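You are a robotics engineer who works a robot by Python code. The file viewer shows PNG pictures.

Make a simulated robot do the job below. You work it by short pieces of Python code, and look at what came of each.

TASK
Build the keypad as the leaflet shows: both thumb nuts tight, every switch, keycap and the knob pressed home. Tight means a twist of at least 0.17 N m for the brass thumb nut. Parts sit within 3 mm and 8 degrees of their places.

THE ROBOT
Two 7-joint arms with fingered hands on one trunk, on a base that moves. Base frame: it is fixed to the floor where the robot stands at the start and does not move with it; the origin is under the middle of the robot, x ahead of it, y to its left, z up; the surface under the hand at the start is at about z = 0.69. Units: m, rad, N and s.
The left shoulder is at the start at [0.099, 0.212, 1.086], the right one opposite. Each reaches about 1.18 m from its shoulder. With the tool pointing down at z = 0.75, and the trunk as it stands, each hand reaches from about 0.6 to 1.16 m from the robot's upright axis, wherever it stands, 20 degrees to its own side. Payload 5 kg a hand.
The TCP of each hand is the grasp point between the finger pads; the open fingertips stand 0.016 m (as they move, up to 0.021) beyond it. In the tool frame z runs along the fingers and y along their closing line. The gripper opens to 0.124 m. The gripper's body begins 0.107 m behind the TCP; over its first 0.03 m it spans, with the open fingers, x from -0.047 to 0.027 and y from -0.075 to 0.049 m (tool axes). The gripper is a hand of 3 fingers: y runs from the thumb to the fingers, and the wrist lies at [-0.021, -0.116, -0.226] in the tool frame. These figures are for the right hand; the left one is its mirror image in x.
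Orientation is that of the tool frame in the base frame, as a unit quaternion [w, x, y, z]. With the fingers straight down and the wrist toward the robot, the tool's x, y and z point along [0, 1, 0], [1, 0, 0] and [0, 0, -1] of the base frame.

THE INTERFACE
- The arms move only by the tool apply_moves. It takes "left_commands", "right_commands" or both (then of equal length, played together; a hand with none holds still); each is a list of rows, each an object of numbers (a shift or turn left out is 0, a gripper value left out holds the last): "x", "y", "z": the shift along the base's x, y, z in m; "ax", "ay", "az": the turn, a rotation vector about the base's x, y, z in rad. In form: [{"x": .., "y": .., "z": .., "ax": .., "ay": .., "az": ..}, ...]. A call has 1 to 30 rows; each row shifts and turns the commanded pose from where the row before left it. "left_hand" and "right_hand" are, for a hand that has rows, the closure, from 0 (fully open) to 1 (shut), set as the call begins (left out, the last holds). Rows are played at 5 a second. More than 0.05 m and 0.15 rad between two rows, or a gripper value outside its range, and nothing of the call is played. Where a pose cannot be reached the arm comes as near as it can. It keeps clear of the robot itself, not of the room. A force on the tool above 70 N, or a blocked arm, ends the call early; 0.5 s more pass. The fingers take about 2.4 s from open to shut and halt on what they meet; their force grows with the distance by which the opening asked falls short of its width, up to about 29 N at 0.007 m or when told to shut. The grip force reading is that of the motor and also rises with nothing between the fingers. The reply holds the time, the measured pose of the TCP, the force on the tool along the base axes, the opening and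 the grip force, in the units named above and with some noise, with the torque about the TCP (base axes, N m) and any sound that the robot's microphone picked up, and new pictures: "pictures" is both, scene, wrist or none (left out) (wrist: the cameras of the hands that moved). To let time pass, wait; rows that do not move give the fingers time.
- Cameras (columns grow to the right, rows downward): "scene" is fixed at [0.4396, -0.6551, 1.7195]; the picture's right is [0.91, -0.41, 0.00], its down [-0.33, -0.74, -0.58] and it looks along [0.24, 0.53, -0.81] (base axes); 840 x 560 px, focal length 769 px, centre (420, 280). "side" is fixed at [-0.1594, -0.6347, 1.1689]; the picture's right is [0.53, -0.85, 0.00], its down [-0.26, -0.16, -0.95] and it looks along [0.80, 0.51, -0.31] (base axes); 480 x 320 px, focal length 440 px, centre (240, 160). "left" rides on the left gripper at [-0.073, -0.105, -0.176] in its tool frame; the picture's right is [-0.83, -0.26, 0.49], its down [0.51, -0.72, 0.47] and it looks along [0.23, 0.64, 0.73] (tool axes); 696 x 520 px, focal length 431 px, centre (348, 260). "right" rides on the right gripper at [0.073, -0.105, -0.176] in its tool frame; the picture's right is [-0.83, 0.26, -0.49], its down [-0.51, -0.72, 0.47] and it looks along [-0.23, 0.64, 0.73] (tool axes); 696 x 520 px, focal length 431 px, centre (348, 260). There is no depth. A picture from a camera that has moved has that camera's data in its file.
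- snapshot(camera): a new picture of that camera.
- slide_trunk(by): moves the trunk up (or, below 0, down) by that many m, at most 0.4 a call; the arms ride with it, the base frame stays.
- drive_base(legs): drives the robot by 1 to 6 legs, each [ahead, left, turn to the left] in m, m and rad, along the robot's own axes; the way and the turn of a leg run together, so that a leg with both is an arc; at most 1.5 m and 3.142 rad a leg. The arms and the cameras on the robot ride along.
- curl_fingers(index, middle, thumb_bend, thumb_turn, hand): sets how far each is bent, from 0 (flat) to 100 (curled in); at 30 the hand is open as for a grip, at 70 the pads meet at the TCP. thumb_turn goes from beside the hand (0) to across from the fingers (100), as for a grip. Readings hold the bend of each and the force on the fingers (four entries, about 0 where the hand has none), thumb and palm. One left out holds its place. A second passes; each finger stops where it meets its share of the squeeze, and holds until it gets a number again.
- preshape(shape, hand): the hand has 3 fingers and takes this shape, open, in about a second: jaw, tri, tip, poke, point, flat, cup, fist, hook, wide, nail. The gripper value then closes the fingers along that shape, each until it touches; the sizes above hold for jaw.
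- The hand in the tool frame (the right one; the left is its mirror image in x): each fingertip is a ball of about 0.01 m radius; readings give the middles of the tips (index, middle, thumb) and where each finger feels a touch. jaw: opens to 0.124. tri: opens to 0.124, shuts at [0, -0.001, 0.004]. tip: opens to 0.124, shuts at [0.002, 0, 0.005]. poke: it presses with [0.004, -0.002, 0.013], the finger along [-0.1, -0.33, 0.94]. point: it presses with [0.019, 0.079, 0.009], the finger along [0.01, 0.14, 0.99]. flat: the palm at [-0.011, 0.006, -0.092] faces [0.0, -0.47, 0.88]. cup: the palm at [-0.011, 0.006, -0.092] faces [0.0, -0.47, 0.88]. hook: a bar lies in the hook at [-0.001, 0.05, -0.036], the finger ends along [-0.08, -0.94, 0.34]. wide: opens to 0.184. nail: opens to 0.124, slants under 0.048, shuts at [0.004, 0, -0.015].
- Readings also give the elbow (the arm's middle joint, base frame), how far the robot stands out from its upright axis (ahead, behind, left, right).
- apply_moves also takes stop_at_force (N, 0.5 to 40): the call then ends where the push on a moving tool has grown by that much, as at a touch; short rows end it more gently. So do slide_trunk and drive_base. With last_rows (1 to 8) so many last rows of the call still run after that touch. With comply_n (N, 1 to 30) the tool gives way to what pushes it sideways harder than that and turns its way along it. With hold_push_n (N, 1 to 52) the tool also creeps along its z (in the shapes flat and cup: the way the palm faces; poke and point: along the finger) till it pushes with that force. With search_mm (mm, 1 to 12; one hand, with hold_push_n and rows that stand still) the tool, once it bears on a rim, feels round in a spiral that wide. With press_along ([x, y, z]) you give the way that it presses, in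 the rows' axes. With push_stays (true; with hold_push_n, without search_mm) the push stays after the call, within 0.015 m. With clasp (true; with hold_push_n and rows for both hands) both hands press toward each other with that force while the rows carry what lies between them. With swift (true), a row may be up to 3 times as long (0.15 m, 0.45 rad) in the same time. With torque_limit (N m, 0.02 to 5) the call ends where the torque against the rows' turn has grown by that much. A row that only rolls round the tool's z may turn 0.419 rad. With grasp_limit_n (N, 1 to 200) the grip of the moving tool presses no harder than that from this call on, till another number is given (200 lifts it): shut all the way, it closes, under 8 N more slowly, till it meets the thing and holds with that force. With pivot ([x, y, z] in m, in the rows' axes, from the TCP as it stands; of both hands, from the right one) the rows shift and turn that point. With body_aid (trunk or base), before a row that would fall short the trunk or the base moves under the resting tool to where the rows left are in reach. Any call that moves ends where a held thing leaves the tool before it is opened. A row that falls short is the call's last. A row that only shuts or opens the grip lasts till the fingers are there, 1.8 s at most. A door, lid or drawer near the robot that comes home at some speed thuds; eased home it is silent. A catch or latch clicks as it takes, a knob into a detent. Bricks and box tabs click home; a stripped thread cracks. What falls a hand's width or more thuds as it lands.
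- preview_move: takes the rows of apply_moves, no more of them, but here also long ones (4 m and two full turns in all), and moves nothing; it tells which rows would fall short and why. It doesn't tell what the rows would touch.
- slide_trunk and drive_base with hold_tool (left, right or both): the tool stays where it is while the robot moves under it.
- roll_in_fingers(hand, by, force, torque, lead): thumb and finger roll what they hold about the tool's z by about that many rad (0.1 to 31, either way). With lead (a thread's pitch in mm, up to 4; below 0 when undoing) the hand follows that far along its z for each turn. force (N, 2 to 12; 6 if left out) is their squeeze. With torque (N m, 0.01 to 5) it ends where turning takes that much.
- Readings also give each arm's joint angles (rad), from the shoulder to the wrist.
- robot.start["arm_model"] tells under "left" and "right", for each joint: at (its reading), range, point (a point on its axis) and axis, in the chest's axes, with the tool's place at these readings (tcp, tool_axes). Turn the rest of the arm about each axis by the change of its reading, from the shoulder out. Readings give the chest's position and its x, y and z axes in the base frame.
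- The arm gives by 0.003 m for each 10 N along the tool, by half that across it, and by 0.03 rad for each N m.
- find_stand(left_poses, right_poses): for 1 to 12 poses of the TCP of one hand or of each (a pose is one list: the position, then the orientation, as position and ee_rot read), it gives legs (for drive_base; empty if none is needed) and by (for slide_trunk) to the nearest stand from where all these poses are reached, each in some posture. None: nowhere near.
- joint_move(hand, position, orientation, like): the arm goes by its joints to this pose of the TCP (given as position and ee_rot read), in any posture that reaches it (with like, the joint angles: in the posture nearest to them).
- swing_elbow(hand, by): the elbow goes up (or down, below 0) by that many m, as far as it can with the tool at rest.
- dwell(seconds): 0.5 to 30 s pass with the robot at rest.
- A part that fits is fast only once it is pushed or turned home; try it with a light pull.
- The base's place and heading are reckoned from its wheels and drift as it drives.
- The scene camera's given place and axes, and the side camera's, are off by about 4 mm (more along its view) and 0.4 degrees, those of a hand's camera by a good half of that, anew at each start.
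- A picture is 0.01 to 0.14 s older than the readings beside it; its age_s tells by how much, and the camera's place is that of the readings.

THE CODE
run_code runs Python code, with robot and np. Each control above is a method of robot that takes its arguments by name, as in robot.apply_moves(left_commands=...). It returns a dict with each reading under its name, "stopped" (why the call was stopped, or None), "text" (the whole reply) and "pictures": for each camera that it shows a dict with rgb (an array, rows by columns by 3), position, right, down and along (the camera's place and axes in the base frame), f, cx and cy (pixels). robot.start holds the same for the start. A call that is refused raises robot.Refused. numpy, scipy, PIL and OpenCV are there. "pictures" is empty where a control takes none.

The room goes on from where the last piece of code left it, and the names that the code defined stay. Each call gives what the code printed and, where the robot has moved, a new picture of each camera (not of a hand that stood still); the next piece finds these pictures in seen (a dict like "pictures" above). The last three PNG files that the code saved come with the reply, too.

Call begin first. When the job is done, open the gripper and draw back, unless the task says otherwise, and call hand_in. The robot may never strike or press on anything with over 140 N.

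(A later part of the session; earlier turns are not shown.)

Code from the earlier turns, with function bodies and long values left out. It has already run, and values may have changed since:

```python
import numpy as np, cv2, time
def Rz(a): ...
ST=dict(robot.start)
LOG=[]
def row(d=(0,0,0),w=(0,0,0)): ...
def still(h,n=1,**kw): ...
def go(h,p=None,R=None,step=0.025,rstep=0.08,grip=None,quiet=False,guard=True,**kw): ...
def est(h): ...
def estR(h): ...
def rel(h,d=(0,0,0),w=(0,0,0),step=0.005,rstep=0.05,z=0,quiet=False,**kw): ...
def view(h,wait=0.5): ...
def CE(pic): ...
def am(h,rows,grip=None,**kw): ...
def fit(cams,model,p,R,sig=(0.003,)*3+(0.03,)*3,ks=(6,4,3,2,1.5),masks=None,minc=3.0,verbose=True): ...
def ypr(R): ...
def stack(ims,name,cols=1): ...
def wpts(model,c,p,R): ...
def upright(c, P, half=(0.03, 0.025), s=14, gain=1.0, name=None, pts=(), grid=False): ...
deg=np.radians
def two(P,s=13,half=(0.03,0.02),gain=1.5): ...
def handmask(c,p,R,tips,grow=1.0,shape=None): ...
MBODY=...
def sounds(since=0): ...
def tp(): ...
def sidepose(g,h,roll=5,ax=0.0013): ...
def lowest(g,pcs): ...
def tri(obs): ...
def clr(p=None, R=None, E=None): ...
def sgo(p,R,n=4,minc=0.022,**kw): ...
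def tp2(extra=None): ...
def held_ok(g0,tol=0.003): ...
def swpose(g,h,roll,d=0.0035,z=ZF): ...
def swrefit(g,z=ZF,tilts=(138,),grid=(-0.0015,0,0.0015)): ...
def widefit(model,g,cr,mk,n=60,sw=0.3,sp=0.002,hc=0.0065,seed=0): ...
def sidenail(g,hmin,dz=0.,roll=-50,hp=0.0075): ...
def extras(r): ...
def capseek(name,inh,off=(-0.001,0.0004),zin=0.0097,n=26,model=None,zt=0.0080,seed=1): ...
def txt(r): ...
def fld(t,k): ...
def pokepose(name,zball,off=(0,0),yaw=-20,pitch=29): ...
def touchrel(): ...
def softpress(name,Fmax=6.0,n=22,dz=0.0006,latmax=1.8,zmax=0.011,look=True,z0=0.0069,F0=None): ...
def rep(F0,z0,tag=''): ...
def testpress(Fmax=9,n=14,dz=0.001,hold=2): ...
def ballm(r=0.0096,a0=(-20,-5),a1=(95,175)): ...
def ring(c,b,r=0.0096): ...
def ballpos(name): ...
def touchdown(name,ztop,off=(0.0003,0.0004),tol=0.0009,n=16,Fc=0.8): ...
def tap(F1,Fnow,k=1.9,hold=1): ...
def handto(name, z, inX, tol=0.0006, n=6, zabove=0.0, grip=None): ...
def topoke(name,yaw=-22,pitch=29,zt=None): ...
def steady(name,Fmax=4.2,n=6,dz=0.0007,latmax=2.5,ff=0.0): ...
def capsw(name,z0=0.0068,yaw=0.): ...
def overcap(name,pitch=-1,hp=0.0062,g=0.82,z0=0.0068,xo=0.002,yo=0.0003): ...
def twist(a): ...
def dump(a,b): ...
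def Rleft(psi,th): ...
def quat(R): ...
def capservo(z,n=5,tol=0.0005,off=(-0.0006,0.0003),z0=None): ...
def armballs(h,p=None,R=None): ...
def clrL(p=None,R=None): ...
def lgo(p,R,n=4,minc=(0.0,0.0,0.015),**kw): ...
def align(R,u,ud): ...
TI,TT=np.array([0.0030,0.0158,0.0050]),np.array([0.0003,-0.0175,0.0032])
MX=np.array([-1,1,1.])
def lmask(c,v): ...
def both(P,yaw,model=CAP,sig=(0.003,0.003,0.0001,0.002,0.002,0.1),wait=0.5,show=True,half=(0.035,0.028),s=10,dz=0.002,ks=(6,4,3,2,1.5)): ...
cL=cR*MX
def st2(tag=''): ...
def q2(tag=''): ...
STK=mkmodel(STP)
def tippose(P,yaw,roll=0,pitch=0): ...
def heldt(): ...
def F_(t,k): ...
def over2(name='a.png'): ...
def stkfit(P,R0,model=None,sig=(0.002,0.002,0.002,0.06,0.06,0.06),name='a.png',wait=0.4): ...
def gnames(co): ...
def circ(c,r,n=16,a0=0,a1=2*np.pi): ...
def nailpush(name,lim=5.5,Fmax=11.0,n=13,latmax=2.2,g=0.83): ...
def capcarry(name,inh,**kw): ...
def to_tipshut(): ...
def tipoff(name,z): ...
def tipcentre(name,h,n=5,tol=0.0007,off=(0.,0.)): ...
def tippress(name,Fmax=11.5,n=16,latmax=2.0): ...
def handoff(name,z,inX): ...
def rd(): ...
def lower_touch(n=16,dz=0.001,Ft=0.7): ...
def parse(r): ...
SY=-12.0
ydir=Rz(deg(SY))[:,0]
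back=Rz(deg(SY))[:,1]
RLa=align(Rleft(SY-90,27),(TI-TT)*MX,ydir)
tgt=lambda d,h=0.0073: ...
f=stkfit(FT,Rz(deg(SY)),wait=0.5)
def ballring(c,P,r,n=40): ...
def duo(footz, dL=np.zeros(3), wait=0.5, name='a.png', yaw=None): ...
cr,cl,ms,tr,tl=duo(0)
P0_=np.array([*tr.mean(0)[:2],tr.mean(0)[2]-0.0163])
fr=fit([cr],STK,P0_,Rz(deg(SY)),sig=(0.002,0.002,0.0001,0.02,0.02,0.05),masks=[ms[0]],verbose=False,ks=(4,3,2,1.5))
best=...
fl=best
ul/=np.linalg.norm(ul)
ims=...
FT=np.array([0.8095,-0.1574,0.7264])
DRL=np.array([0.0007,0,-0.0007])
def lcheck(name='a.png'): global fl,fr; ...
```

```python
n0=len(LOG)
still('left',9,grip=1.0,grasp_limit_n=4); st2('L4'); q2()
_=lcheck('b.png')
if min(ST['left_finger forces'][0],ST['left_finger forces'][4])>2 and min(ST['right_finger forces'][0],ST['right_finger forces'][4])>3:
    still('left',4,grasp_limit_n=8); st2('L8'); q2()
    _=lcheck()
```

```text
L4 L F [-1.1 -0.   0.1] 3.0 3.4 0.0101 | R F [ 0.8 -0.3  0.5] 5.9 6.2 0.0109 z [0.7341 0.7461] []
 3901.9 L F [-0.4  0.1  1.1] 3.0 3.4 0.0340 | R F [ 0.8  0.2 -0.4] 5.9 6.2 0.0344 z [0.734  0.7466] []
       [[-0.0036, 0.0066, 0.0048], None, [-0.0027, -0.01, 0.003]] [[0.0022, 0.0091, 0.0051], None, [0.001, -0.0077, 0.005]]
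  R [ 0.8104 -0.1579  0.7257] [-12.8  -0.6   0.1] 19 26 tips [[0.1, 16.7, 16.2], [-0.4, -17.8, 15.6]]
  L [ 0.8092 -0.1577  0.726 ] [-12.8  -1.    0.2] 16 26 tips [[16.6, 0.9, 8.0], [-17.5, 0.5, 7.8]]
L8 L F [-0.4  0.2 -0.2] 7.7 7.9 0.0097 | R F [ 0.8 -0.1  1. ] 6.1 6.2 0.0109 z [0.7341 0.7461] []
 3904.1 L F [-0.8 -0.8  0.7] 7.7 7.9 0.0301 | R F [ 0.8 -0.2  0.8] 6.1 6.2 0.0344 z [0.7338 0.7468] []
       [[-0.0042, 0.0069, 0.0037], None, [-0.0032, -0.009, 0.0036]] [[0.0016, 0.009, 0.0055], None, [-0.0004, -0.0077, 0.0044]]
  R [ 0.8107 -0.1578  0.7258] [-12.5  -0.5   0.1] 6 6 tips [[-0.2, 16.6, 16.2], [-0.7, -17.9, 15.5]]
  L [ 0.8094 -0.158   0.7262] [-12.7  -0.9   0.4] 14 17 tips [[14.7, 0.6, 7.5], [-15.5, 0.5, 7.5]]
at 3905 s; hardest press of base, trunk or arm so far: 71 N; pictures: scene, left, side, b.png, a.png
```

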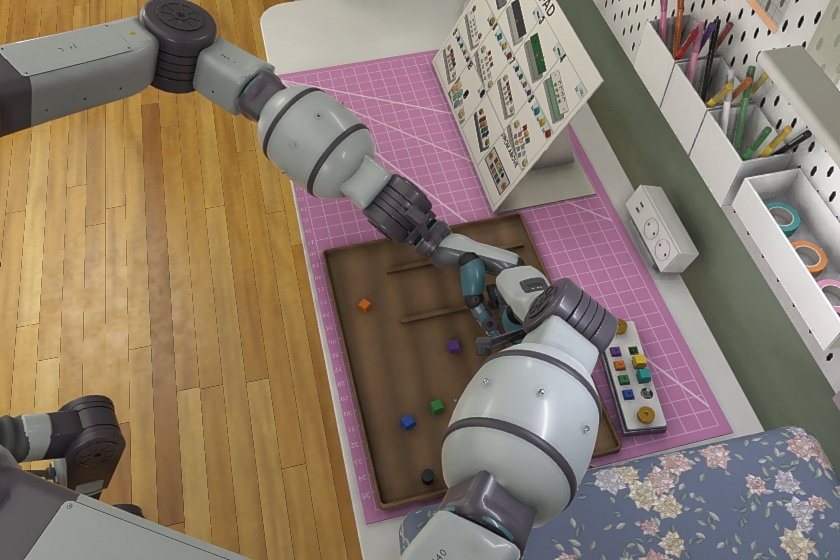

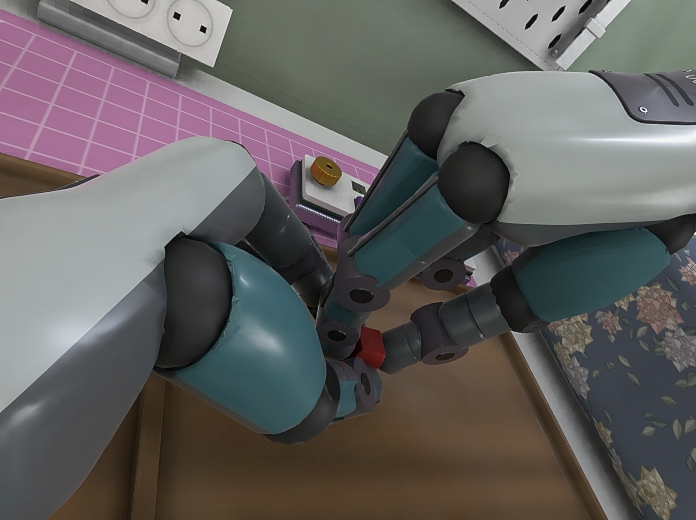

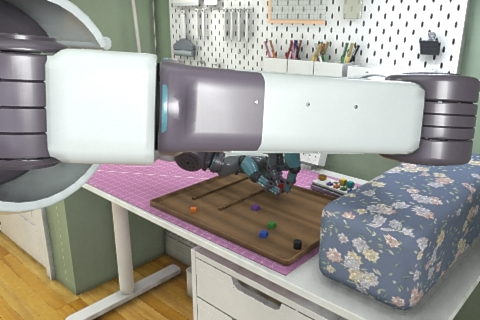

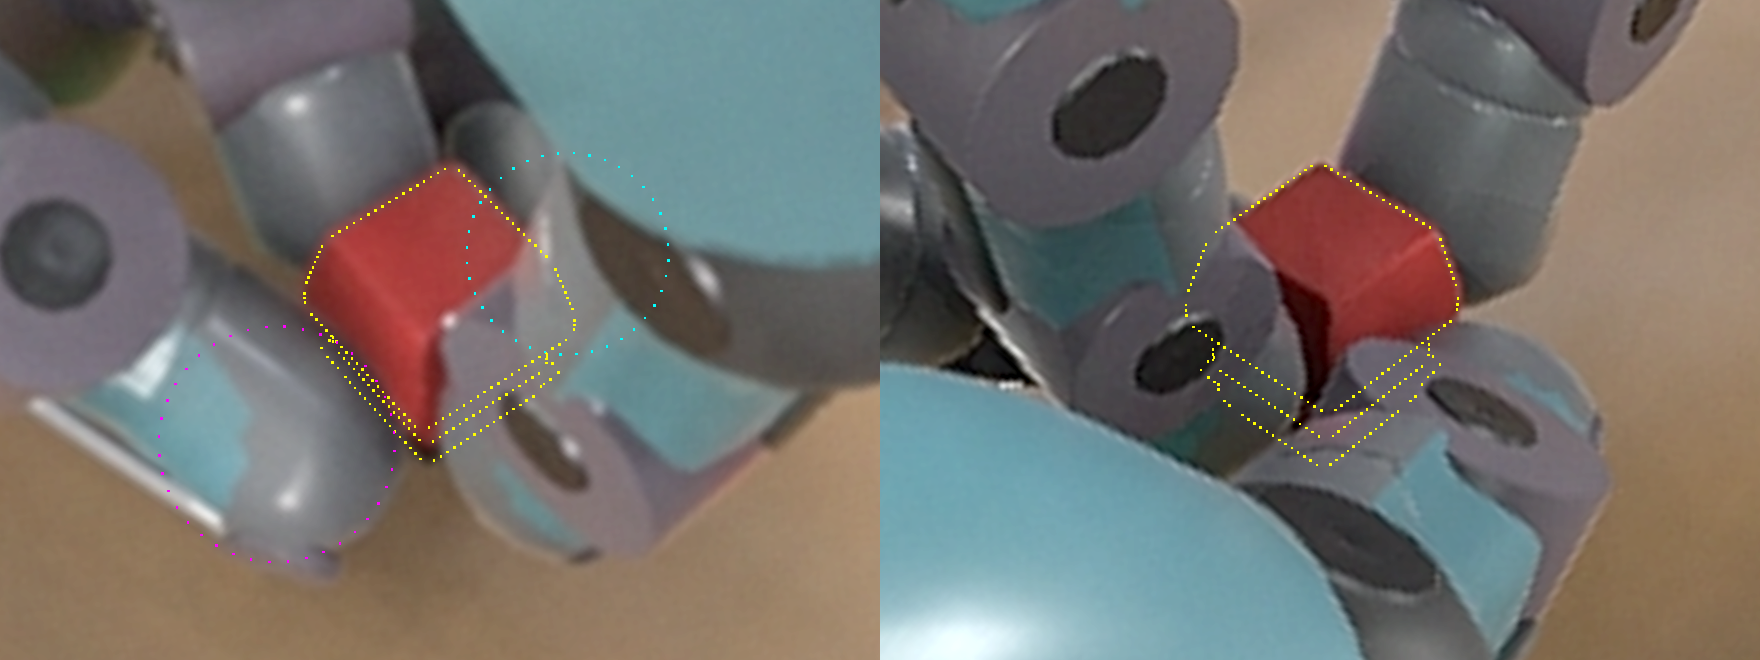

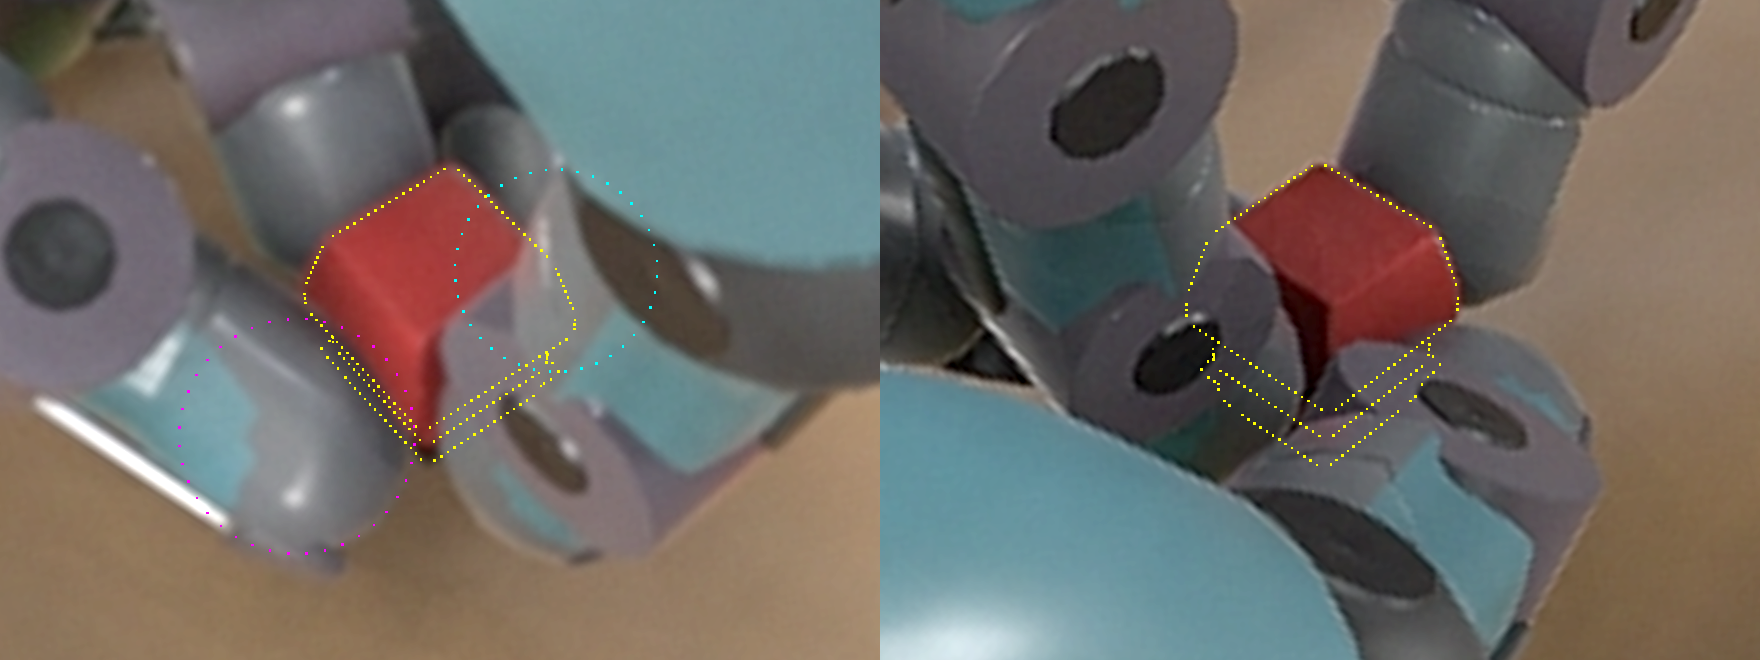

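```python
still('left',4,grasp_limit_n=11); st2('L11'); sl,sr=q2()
if sl>0.026 and min(ST['left_finger forces'][0],ST['left_finger forces'][4])>6:
    still('right',6,grip=0.82); st2('Ropen')
    _=lcheck('b.png')
    r=rel('right',(0,0,-0.004),step=0.001,quiet=True,stop_at_force=2); st2('Rdown'); q2()
    _=lcheck()
```

```text
L11 L F [-0.6  0.1 -0.4] 5.6 6.2 0.0097 | R F [ 0.8 -0.3  1.2] 6.0 6.1 0.0109 z [0.7341 0.7461] []
 3906.1 L F [-0.7  0.6 -0.1] 5.6 6.2 0.0301 | R F [ 1.1 -0.5  1.4] 6.0 6.1 0.0344 z [0.7339 0.7468] []
       [[-0.0031, 0.0062, 0.0045], None, [-0.0021, -0.0087, 0.0028]] [[0.0024, 0.0093, 0.0055], None, [0.0011, -0.0079, 0.0046]]
at 3906 s; hardest press of base, trunk or arm so far: 71 N; pictures: scene, side
```

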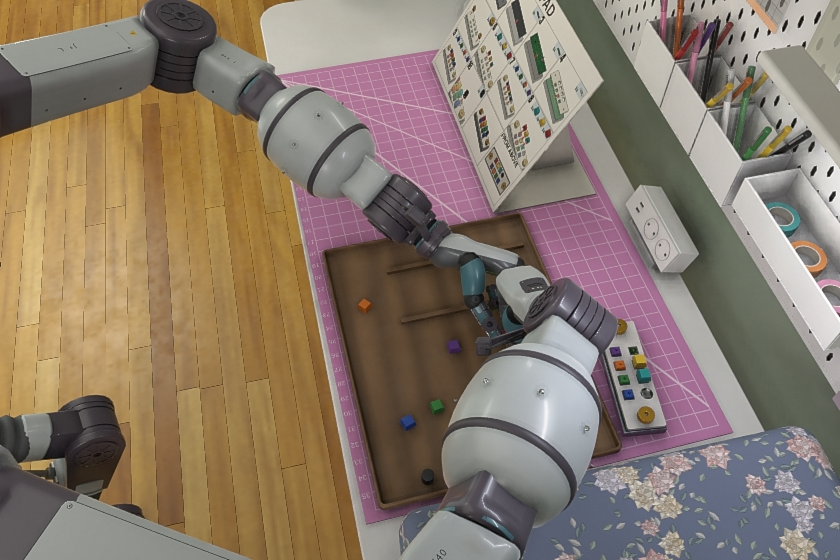

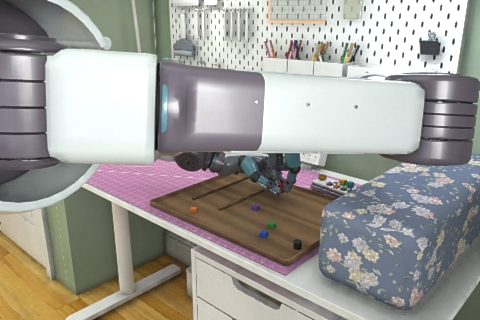

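```python
def lt():
    T=np.array(ST['left_fingertips'])[[0,2]]; C=ST.get('left_touch'); R=estR('left'); Rs=Rz(deg(SY))
    if C and C[0] is not None and C[2] is not None: print('      contact minus ball centre',np.round((np.array([C[0],C[2]])-T)@R.T@Rs*1000,1).tolist())
lt()
am('left',[row((0,0,-0.0007)),row(),row()]); st2('down'); lt()
for L in (7,8.5,10):
    still('left',3,grip=1.0,grasp_limit_n=L); st2('L%g'%L); lt()
_=lcheck()
```

```text
contact minus ball centre [[-7.4, 0.4, 0.9], [7.8, 1.2, 1.5]]
down L F [-0.8  0.3  0. ] 5.5 6.3 0.0097 | R F [ 0.9 -0.1  1.2] 6.0 6.1 0.011 z [0.7334 0.7461] []
      contact minus ball centre [[-6.3, 0.9, 0.7], [8.1, 0.9, 2.0]]
L7 L F [-0.7  0.7 -0. ] 4.0 4.7 0.0086 | R F [ 1.1 -0.5  1. ] 5.9 6.4 0.011 z [0.7334 0.7461] []
      contact minus ball centre [[-7.6, 0.8, 0.4], [6.3, -0.7, 1.2]]
L8.5 L F [-0.3  0.4  0.1] 3.9 4.6 0.0086 | R F [ 1.1 -0.6  0.8] 5.8 6.3 0.011 z [0.7334 0.7461] []
      contact minus ball centre [[-7.5, 0.3, 0.9], [5.7, 0.2, 1.5]]
L10 L F [-0.5 -0.   0. ] 5.2 5.7 0.0096 | R F [ 0.8 -0.3  1.2] 6.1 6.2 0.011 z [0.7334 0.7461] []
      contact minus ball centre [[-8.0, 0.2, 1.2], [6.4, 0.9, 2.6]]
  R [ 0.8106 -0.1576  0.7258] [-12.4  -0.6   0.1] 8 9 tips [[-0.1, 16.4, 16.2], [-0.6, -18.1, 15.5]]
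  L [ 0.8091 -0.1575  0.7258] [-12.7  -1.3   0.4] 16 17 tips [[15.9, 0.8, 7.5], [-15.1, 0.1, 7.2]]
at 3912 s; hardest press of base, trunk or arm so far: 71 N; pictures: scene, side, a.png
```

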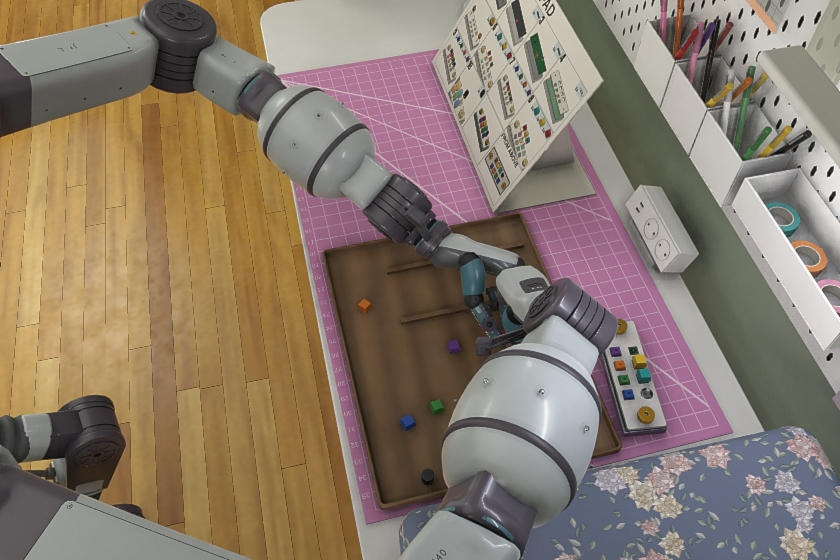

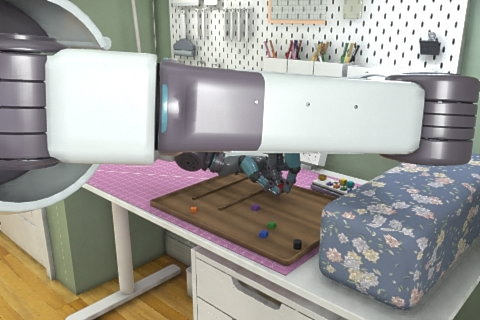

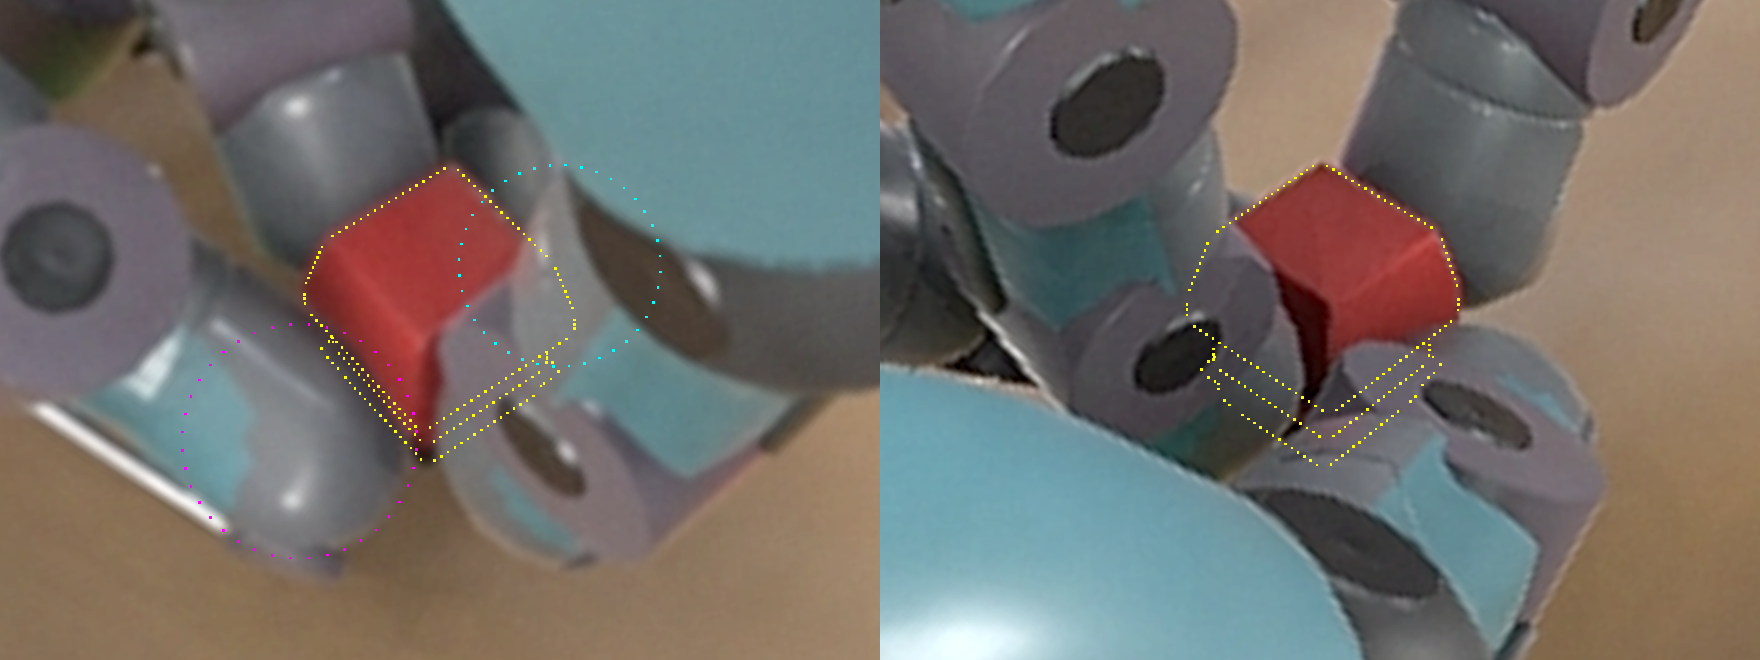

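```python
n0=len(LOG)
still('left',3,grip=1.0,grasp_limit_n=12); st2('L12')
for L in (8.5,11):
    still('right',4,grip=1.0,grasp_limit_n=L); st2('R%g'%L)
sl0,sr0=q2()
for i in range(5):
    am('right',[row((0,0,0.0012)),row(),row()]); sl,sr=q2('pull%d'%i)
    if sounds(n0) or abs(sl-sl0)>0.004 or abs(sr-sr0)>0.003: break
    if min(ST['left_finger forces'][0],ST['left_finger forces'][4])<2 or min(ST['right_finger forces'][0],ST['right_finger forces'][4])<2: break
if sounds(n0):
    still('right',2,grasp_limit_n=5); still('left',2,grasp_limit_n=6); st2('eased')
i1,vr,vl=two(FT+[0,0,0.013],s=11,half=(0.04,0.03)); stack(i1,'a.png',2)
```

```text
L12 L F [-0.9  0.2  0.1] 5.6 6.1 0.0095 | R F [ 1.1 -0.2  1.2] 6.0 6.2 0.011 z [0.7334 0.7461] []
R8.5 L F [-0.5  0.3  0.1] 5.6 5.8 0.0095 | R F [ 0.5 -0.1  0.8] 8.3 8.5 0.0119 z [0.7334 0.7461] []
R11 L F [-0.5  0.5  0. ] 5.6 5.8 0.0095 | R F [ 0.6 -0.1  0.8] 10.7 10.9 0.0119 z [0.7334 0.7461] []
 3916.3 L F [-0.4  0.7  0. ] 5.6 5.8 0.0309 | R F [ 0.  -0.7  0.1] 10.7 10.9 0.0329 z [0.7339 0.7467] []
       [[-0.0034, 0.0068, 0.004], None, [-0.0027, -0.0097, 0.0022]] [[0.0017, 0.0106, 0.0048], None, [0.0015, -0.0082, 0.0033]]
pull0 3917.2 L F [-0.1  0.6  0.9] 5.3 5.7 0.0309 | R F [-0.3 -0.3 -0.4] 10.7 10.7 0.0333 z [0.7334 0.7466] []
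       [[-0.0027, 0.0065, 0.0048], None, [-0.0021, -0.0081, 0.0034]] [[0.0024, 0.0109, 0.0047], None, [0.0012, -0.0077, 0.0041]]
pull1 3917.8 L F [ 0.3 -0.   1.8] 5.4 5.6 0.0309 | R F [ 0.3 -1.2 -2. ] 10.4 10.3 0.0333 z [0.7338 0.7472] []
       [[-0.0031, 0.0069, 0.0053], None, [-0.002, -0.0091, 0.0043]] [[0.0021, 0.0098, 0.0045], None, [0.0002, -0.0075, 0.0034]]
pull2 3918.9 L F [-1.6  0.1  0.8] 10.5 11.3 0.0291 | R F [ 0.5  0.5 -2.8] 10.1 9.9 0.0333 z [0.7337 0.7477] []
       [[-0.0039, 0.0067, 0.0045], None, [-0.0009, -0.0092, 0.004]] [[0.0012, 0.0096, 0.0065], None, [0.0016, -0.0083, 0.0042]]
pull3 3919.6 L F [-0.5 -0.9  2.6] 11.4 12.0 0.0291 | R F [ 1.   0.7 -3. ] 10.1 9.3 0.0333 z [0.7351 0.7488] []
       [[-0.0026, 0.0057, 0.0057], None, [-0.0008, -0.0096, 0.005]] [[0.0023, 0.01, 0.0054], None, [0.0016, -0.0082, 0.0038]]
pull4 3920.5 L F [ 0.  -0.6  4.1] 11.7 12.2 0.0303 | R F [ 0.3 -0.  -3.1] 9.5 9.0 0.0333 z [0.7356 0.7508] []
       [[-0.0023, 0.0055, 0.0049], None, [-0.0008, -0.01, 0.0038]] [[0.0015, 0.0103, 0.0061], None, [0.0015, -0.0076, 0.0043]]
at 3921 s; hardest press of base, trunk or arm so far: 71 N; pictures: scene, right, side, a.png
```

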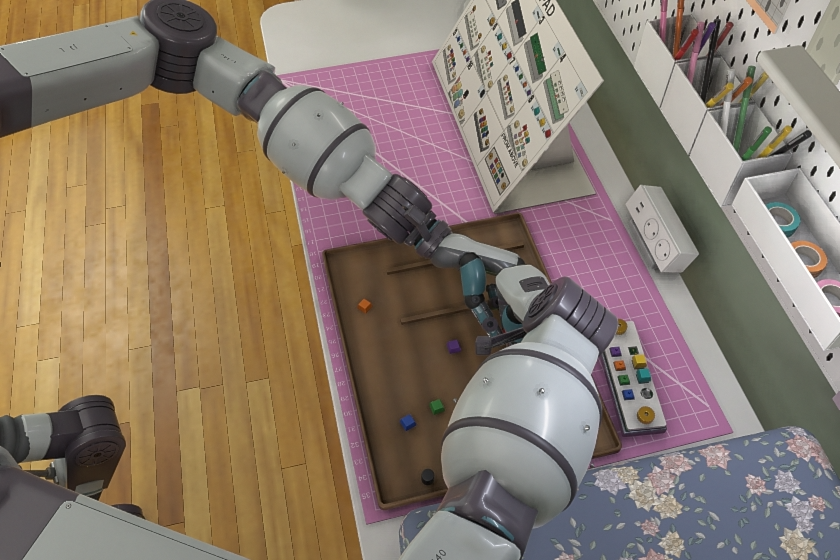

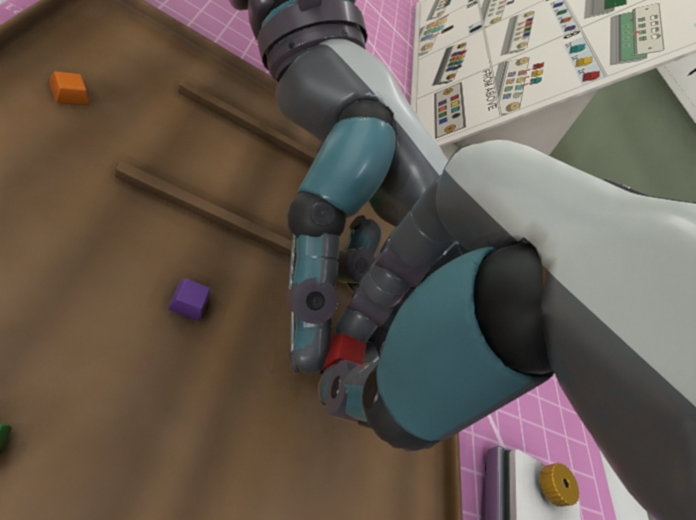

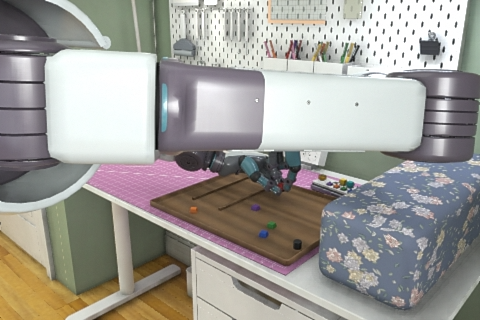

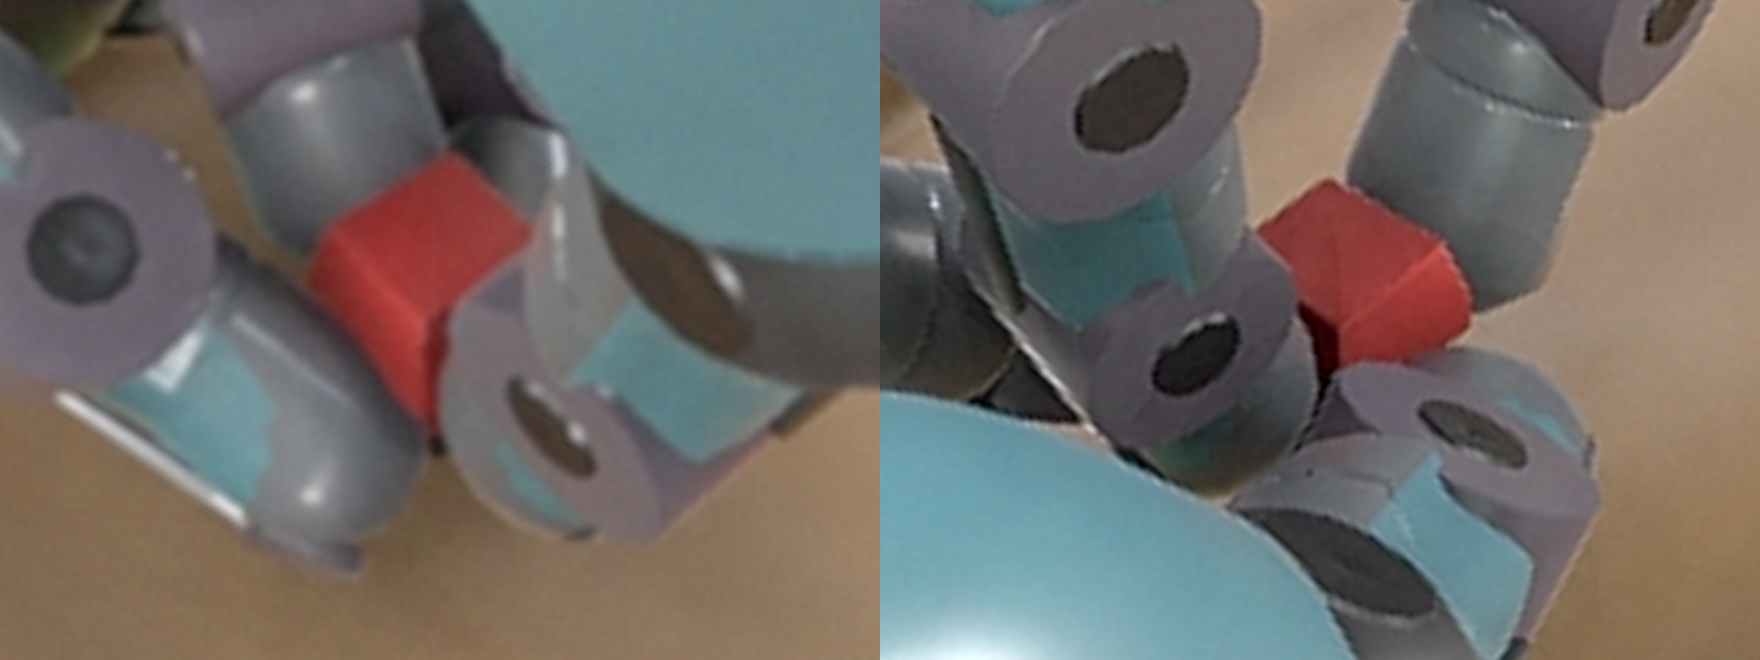

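```python
am('right',[row((0,0,-0.0015)),row((0,0,-0.0012)),row()]); st2('eased')
still('right',5,grip=0.82); st2('Ropen'); sl,sr=q2()
if min(ST['left_finger forces'][0],ST['left_finger forces'][4])>3:
    cr,cl,ms,tr,tl=duo(0)
    fr=fit([cr],STK,fr['p'],fr['R'],sig=(0.0015,0.0015,0.0005,0.06,0.06,0.05),masks=[ms[0]],verbose=False,ks=(4,3,2,1.5))
    _,tl,tr=lcheck()
```

```text
eased L F [-0.4 -0.4  2.6] 11.5 11.8 0.0076 | R F [ 0.6  0.9 -2.7] 9.9 9.0 0.011 z [0.7334 0.7484] []
Ropen L F [0.2 0.2 0.1] 5.3 5.3 0.0109 | R F [ 0.3 -0.1  0.1] 0.1 0.0 0.0211 z [0.7334 0.7485] []
 3925.1 L F [-0.4  1.1  0.9] 5.3 5.3 0.0293 | R F [-0.3 -0.1  0.5] 0.1 0.0 0.0434 z [0.7338 0.7488] []
       [[-0.0001, 0.0064, 0.0045], None, [-0.0002, -0.0091, 0.0035]] [[0.0015, 0.0099, 0.0056], None, [0.0014, -0.008, 0.0044]]
  R [ 0.8107 -0.1572  0.7258] [-11.7  -0.3  -0.3] 22 33 tips [[0.4, 19.5, 17.4], [-2.2, -23.9, 18.1]]
  L [ 0.8093 -0.1572  0.7259] [-12.1  -0.8   0.5] 36 38 tips [[14.9, 0.6, 7.0], [-14.6, 1.2, 7.0]]
at 3926 s; hardest press of base, trunk or arm so far: 71 N; pictures: scene, right, left, side, a.png
```

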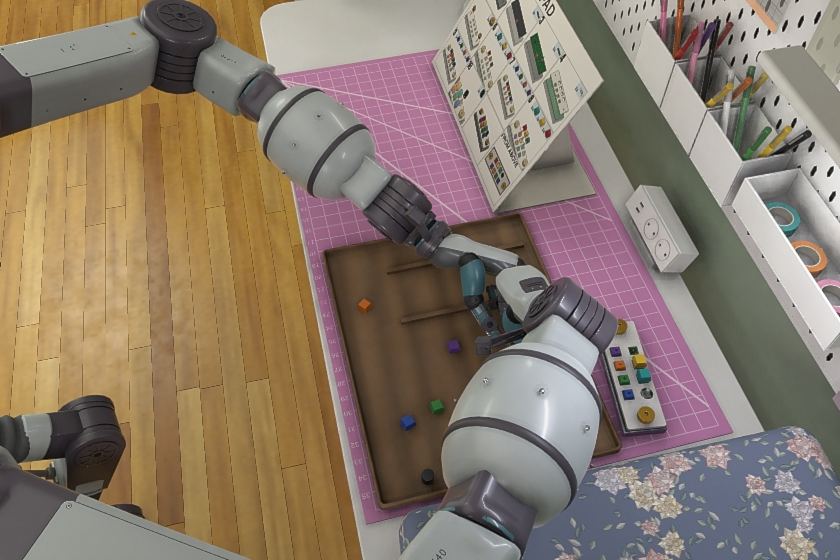

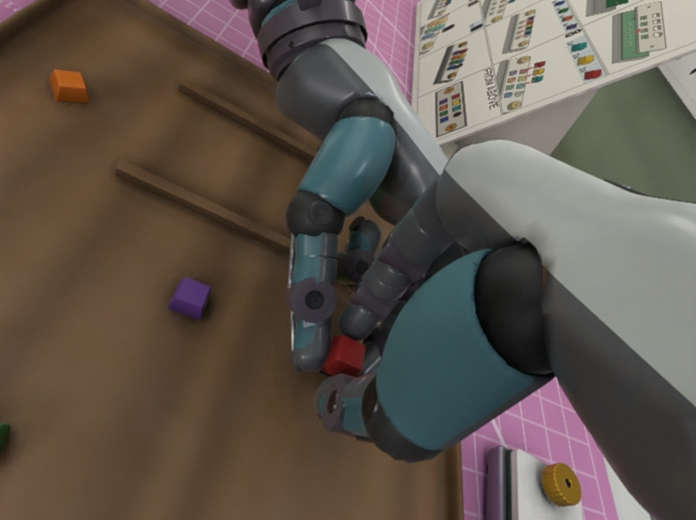

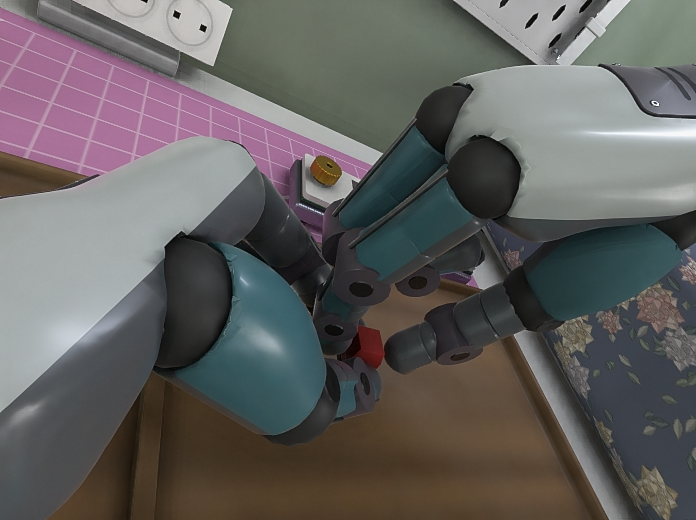

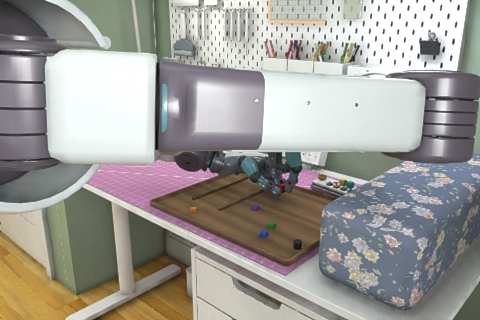

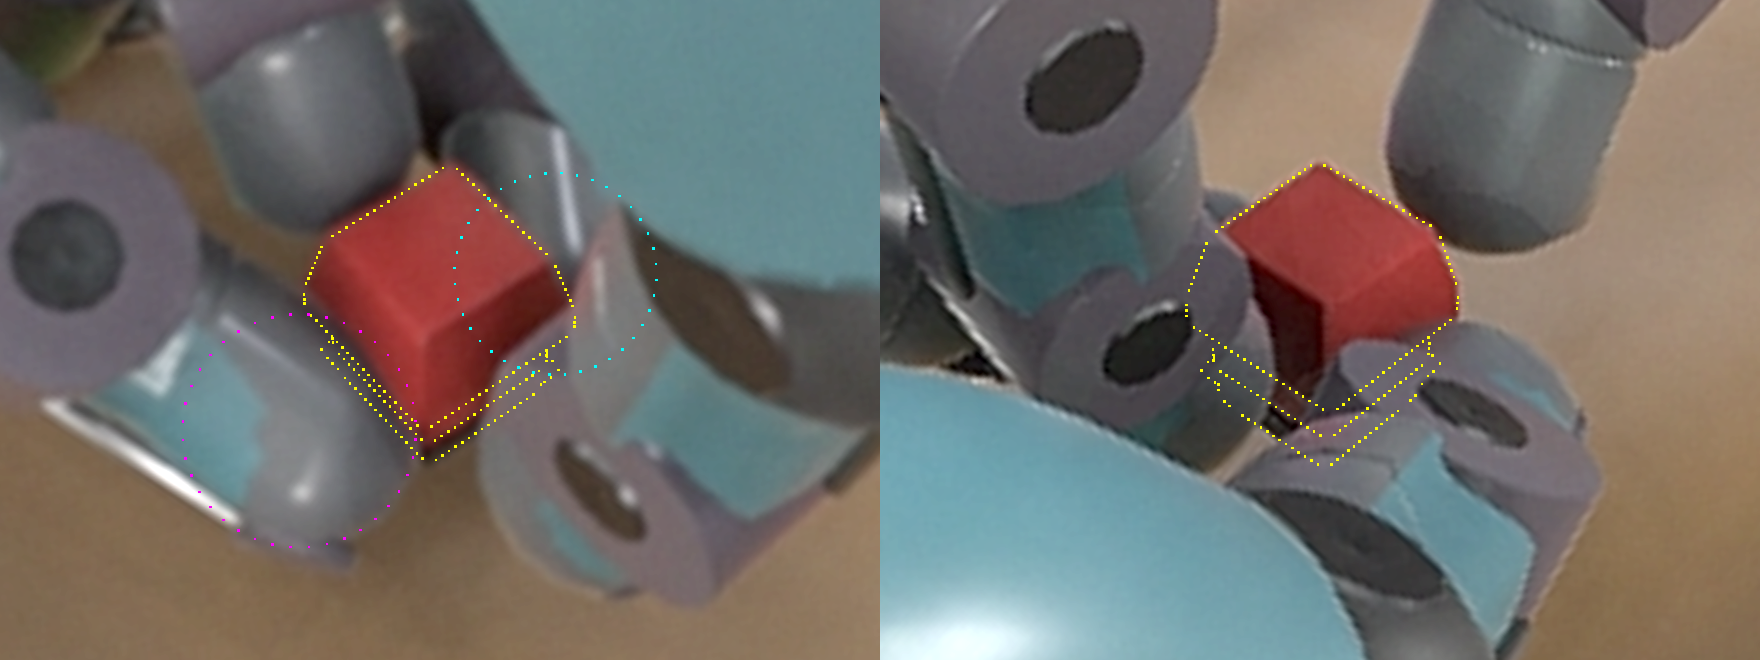

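```python
p,R=tippose(fr['p']+[0,0,0.0115],SY+90); print(np.round((p-est('right'))*1000,1))
r=go('right',p,R,step=0.0015,quiet=True,stop_at_force=2); print(r['stopped']); st2('Rdown'); q2(); print(ST['right_finger forces'],ST['left_finger forces'])
_,tl,tr=lcheck()
```

```text
[ 1.7  1.8 -7. ]
None
Rdown L F [-0.1 -0.1 -0.4] 5.3 5.3 0.0109 | R F [-0.5 -0.1 -0.1] 0.0 0.0 0.0211 z [0.7334 0.7415] []
 3928.1 L F [0.5 1.  0. ] 5.3 5.3 0.0293 | R F [-0.5 -0.6 -0.2] 0.0 0.0 0.0434 z [0.7338 0.7418] []
       [[-0.0013, 0.0069, 0.0048], None, [0.0002, -0.0097, 0.0041]] [[0.0015, 0.0099, 0.0056], None, [0.0014, -0.008, 0.0044]]
[0.0, 0.0, 0.0, 0.1, 0.0, 0.0] [5.3, 0.0, 0.0, 0.0, 5.3, 0.0]
  R [ 0.8109 -0.1576  0.7258] [-11.8  -0.2  -0.1] 20 32 tips [[1.1, 21.9, 10.4], [-1.2, -21.6, 11.1]]
  L [ 0.8093 -0.1574  0.7257] [-12.   -0.8   0.6] 33 36 tips [[14.8, 0.8, 7.2], [-14.7, 1.4, 7.1]]
at 3929 s; hardest press of base, trunk or arm so far: 71 N; pictures: scene, right, side, a.png
```

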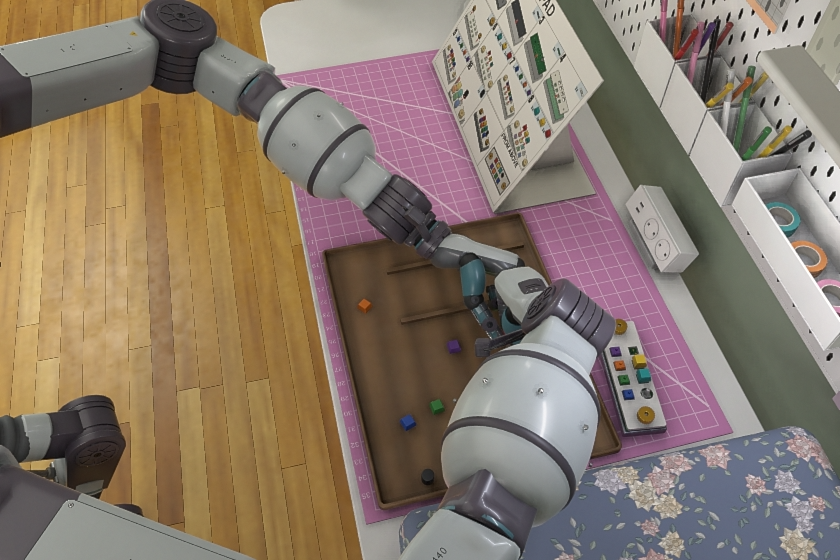

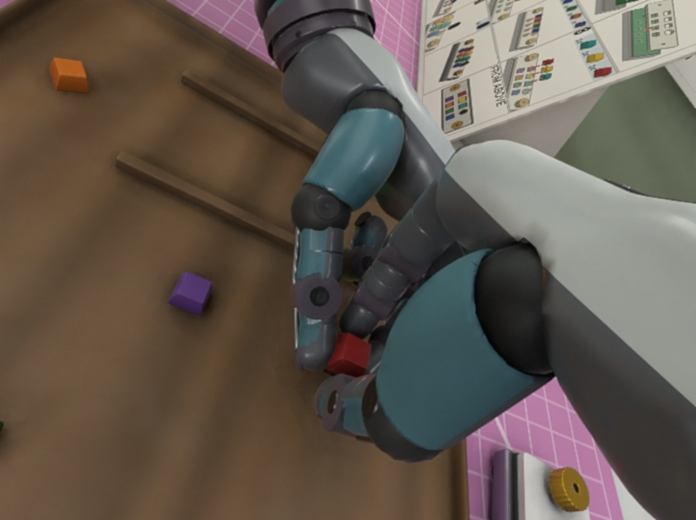

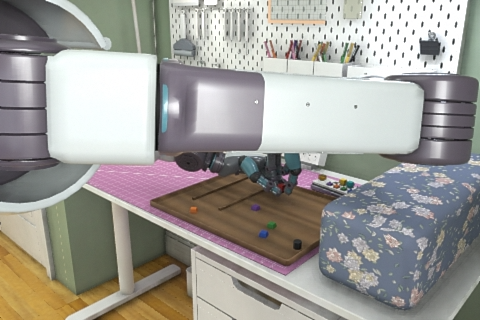

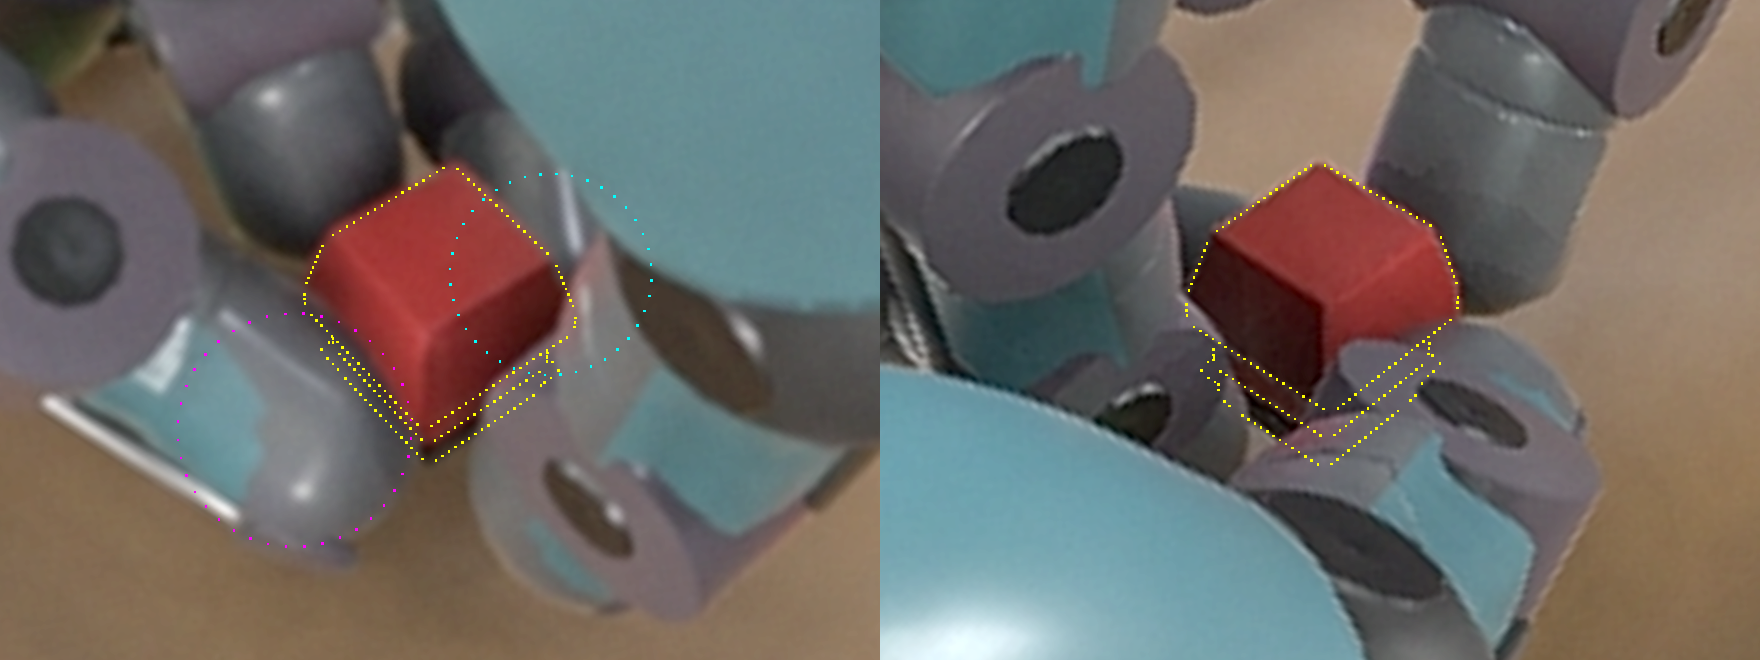

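```python
n0=len(LOG)
still('right',9,grip=1.0,grasp_limit_n=5); st2('R5'); sl0,sr0=q2()
if min(ST['right_finger forces'][0],ST['right_finger forces'][4])>2 and sr0>0.029:
    for L in (8,12): still('right',3,grasp_limit_n=L); q2('R%g'%L)
    sl0,sr0=q2()
    for i in range(5):
        am('right',[row((0,0,0.001)),row((0,0,0.001))]); sl,sr=q2('pull%d'%i)
        if sounds(n0) or abs(sl-sl0)>0.005 or abs(sr-sr0)>0.004: break
        if min(ST['left_finger forces'][0],ST['left_finger forces'][4])<2 or min(ST['right_finger forces'][0],ST['right_finger forces'][4])<2: break
    if sounds(n0):
        still('right',2,grasp_limit_n=4); still('left',2,grasp_limit_n=4); st2('eased')
i1,vr,vl=two(FT+[0,0,0.013],s=11,half=(0.04,0.03)); stack(i1,'a.png',2)
```

```text
R5 L F [-0.1 -0.4 -0.4] 4.9 4.9 0.0108 | R F [ 0.  -0.1  0.3] 6.0 5.8 0.0088 z [0.7334 0.7415] []
 3931.6 L F [ 0.5 -1.2 -0.1] 4.9 4.9 0.0280 | R F [ 0.2  0.  -0.2] 6.0 5.8 0.0346 z [0.7337 0.7419] []
       [[-0.002, 0.0069, 0.0048], None, [-0.0007, -0.0087, 0.0035]] [[0.0012, 0.0081, 0.0049], None, [0.0002, -0.0095, 0.0044]]
R8 3932.3 L F [-0.6 -0.4 -0.1] 4.8 5.1 0.0280 | R F [ 0.4 -0.8  0. ] 8.4 8.0 0.0335 z [0.7338 0.7418] []
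       [[-0.0015, 0.0071, 0.0051], None, [0.0, -0.0084, 0.0037]] [[0.0025, 0.009, 0.0047], None, [0.0005, -0.0102, 0.0043]]
R12 3933.0 L F [-0.4 -0.6 -1.2] 4.8 5.0 0.0280 | R F [ 0.8  0.2 -0.1] 12.3 12.2 0.0321 z [0.7337 0.7418] []
       [[-0.0011, 0.0069, 0.0055], None, [-0.0004, -0.0093, 0.0039]] [[0.0021, 0.0083, 0.0036], None, [0.0001, -0.0103, 0.0036]]
 3933.0 L F [-0.4 -0.6 -1.2] 4.8 5.0 0.0280 | R F [ 0.8  0.2 -0.1] 12.3 12.2 0.0321 z [0.7337 0.7418] []
       [[-0.0011, 0.0069, 0.0055], None, [-0.0004, -0.0093, 0.0039]] [[0.0021, 0.0083, 0.0036], None, [0.0001, -0.0103, 0.0036]]
pull0 3933.9 L F [0.3 0.4 1.8] 5.6 4.9 0.0292 | R F [-0.9 -0.4 -0.4] 12.3 12.4 0.0321 z [0.7352 0.7437] []
       [[-0.0019, 0.0069, 0.0041], None, [-0.0004, -0.0082, 0.0039]] [[0.0018, 0.008, 0.0047], None, [0.0006, -0.0099, 0.0036]]
pull1 3934.7 L F [-0.5 -1.1  1.5] 5.7 5.4 0.0296 | R F [-0.7  1.1 -1.6] 12.7 11.8 0.0322 z [0.7354 0.744 ] []
       [[-0.0038, 0.0069, 0.0051], None, [-0.0008, -0.0085, 0.0038]] [[0.0013, 0.0077, 0.0054], None, [0.0013, -0.0099, 0.0038]]
pull2 3935.5 L F [ 1.1 -1.4  4.6] 12.4 11.5 0.0289 | R F [-1.   0.2 -4. ] 12.2 11.6 0.0322 z [0.7349 0.7483] []
       [[-0.0036, 0.0075, 0.0044], None, [-0.0019, -0.0093, 0.0038]] [[0.0021, 0.0082, 0.0062], None, [0.0017, -0.0099, 0.0048]]
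pull3 3936.3 L F [0.9 0.1 2. ] 10.6 10.1 0.0283 | R F [-1.3  1.  -1.9] 12.2 11.7 0.0322 z [0.7337 0.7499] []
       [[-0.0035, 0.0061, 0.0039], None, [-0.0032, -0.0083, 0.0034]] [[0.0018, 0.008, 0.0065], None, [0.0009, -0.0102, 0.0055]]
pull4 3937.0 L F [ 0.2 -0.5  2.3] 11.1 10.5 0.0265 | R F [-0.5  0.8 -4.1] 12.4 11.7 0.0335 z [0.7339 0.7513] []
       [[-0.0039, 0.0057, 0.0037], None, [-0.0029, -0.0082, 0.0028]] [[0.0024, 0.008, 0.0067], None, [0.0008, -0.0098, 0.0048]]
at 3938 s; hardest press of base, trunk or arm so far: 71 N; pictures: scene, right, side, a.png
```

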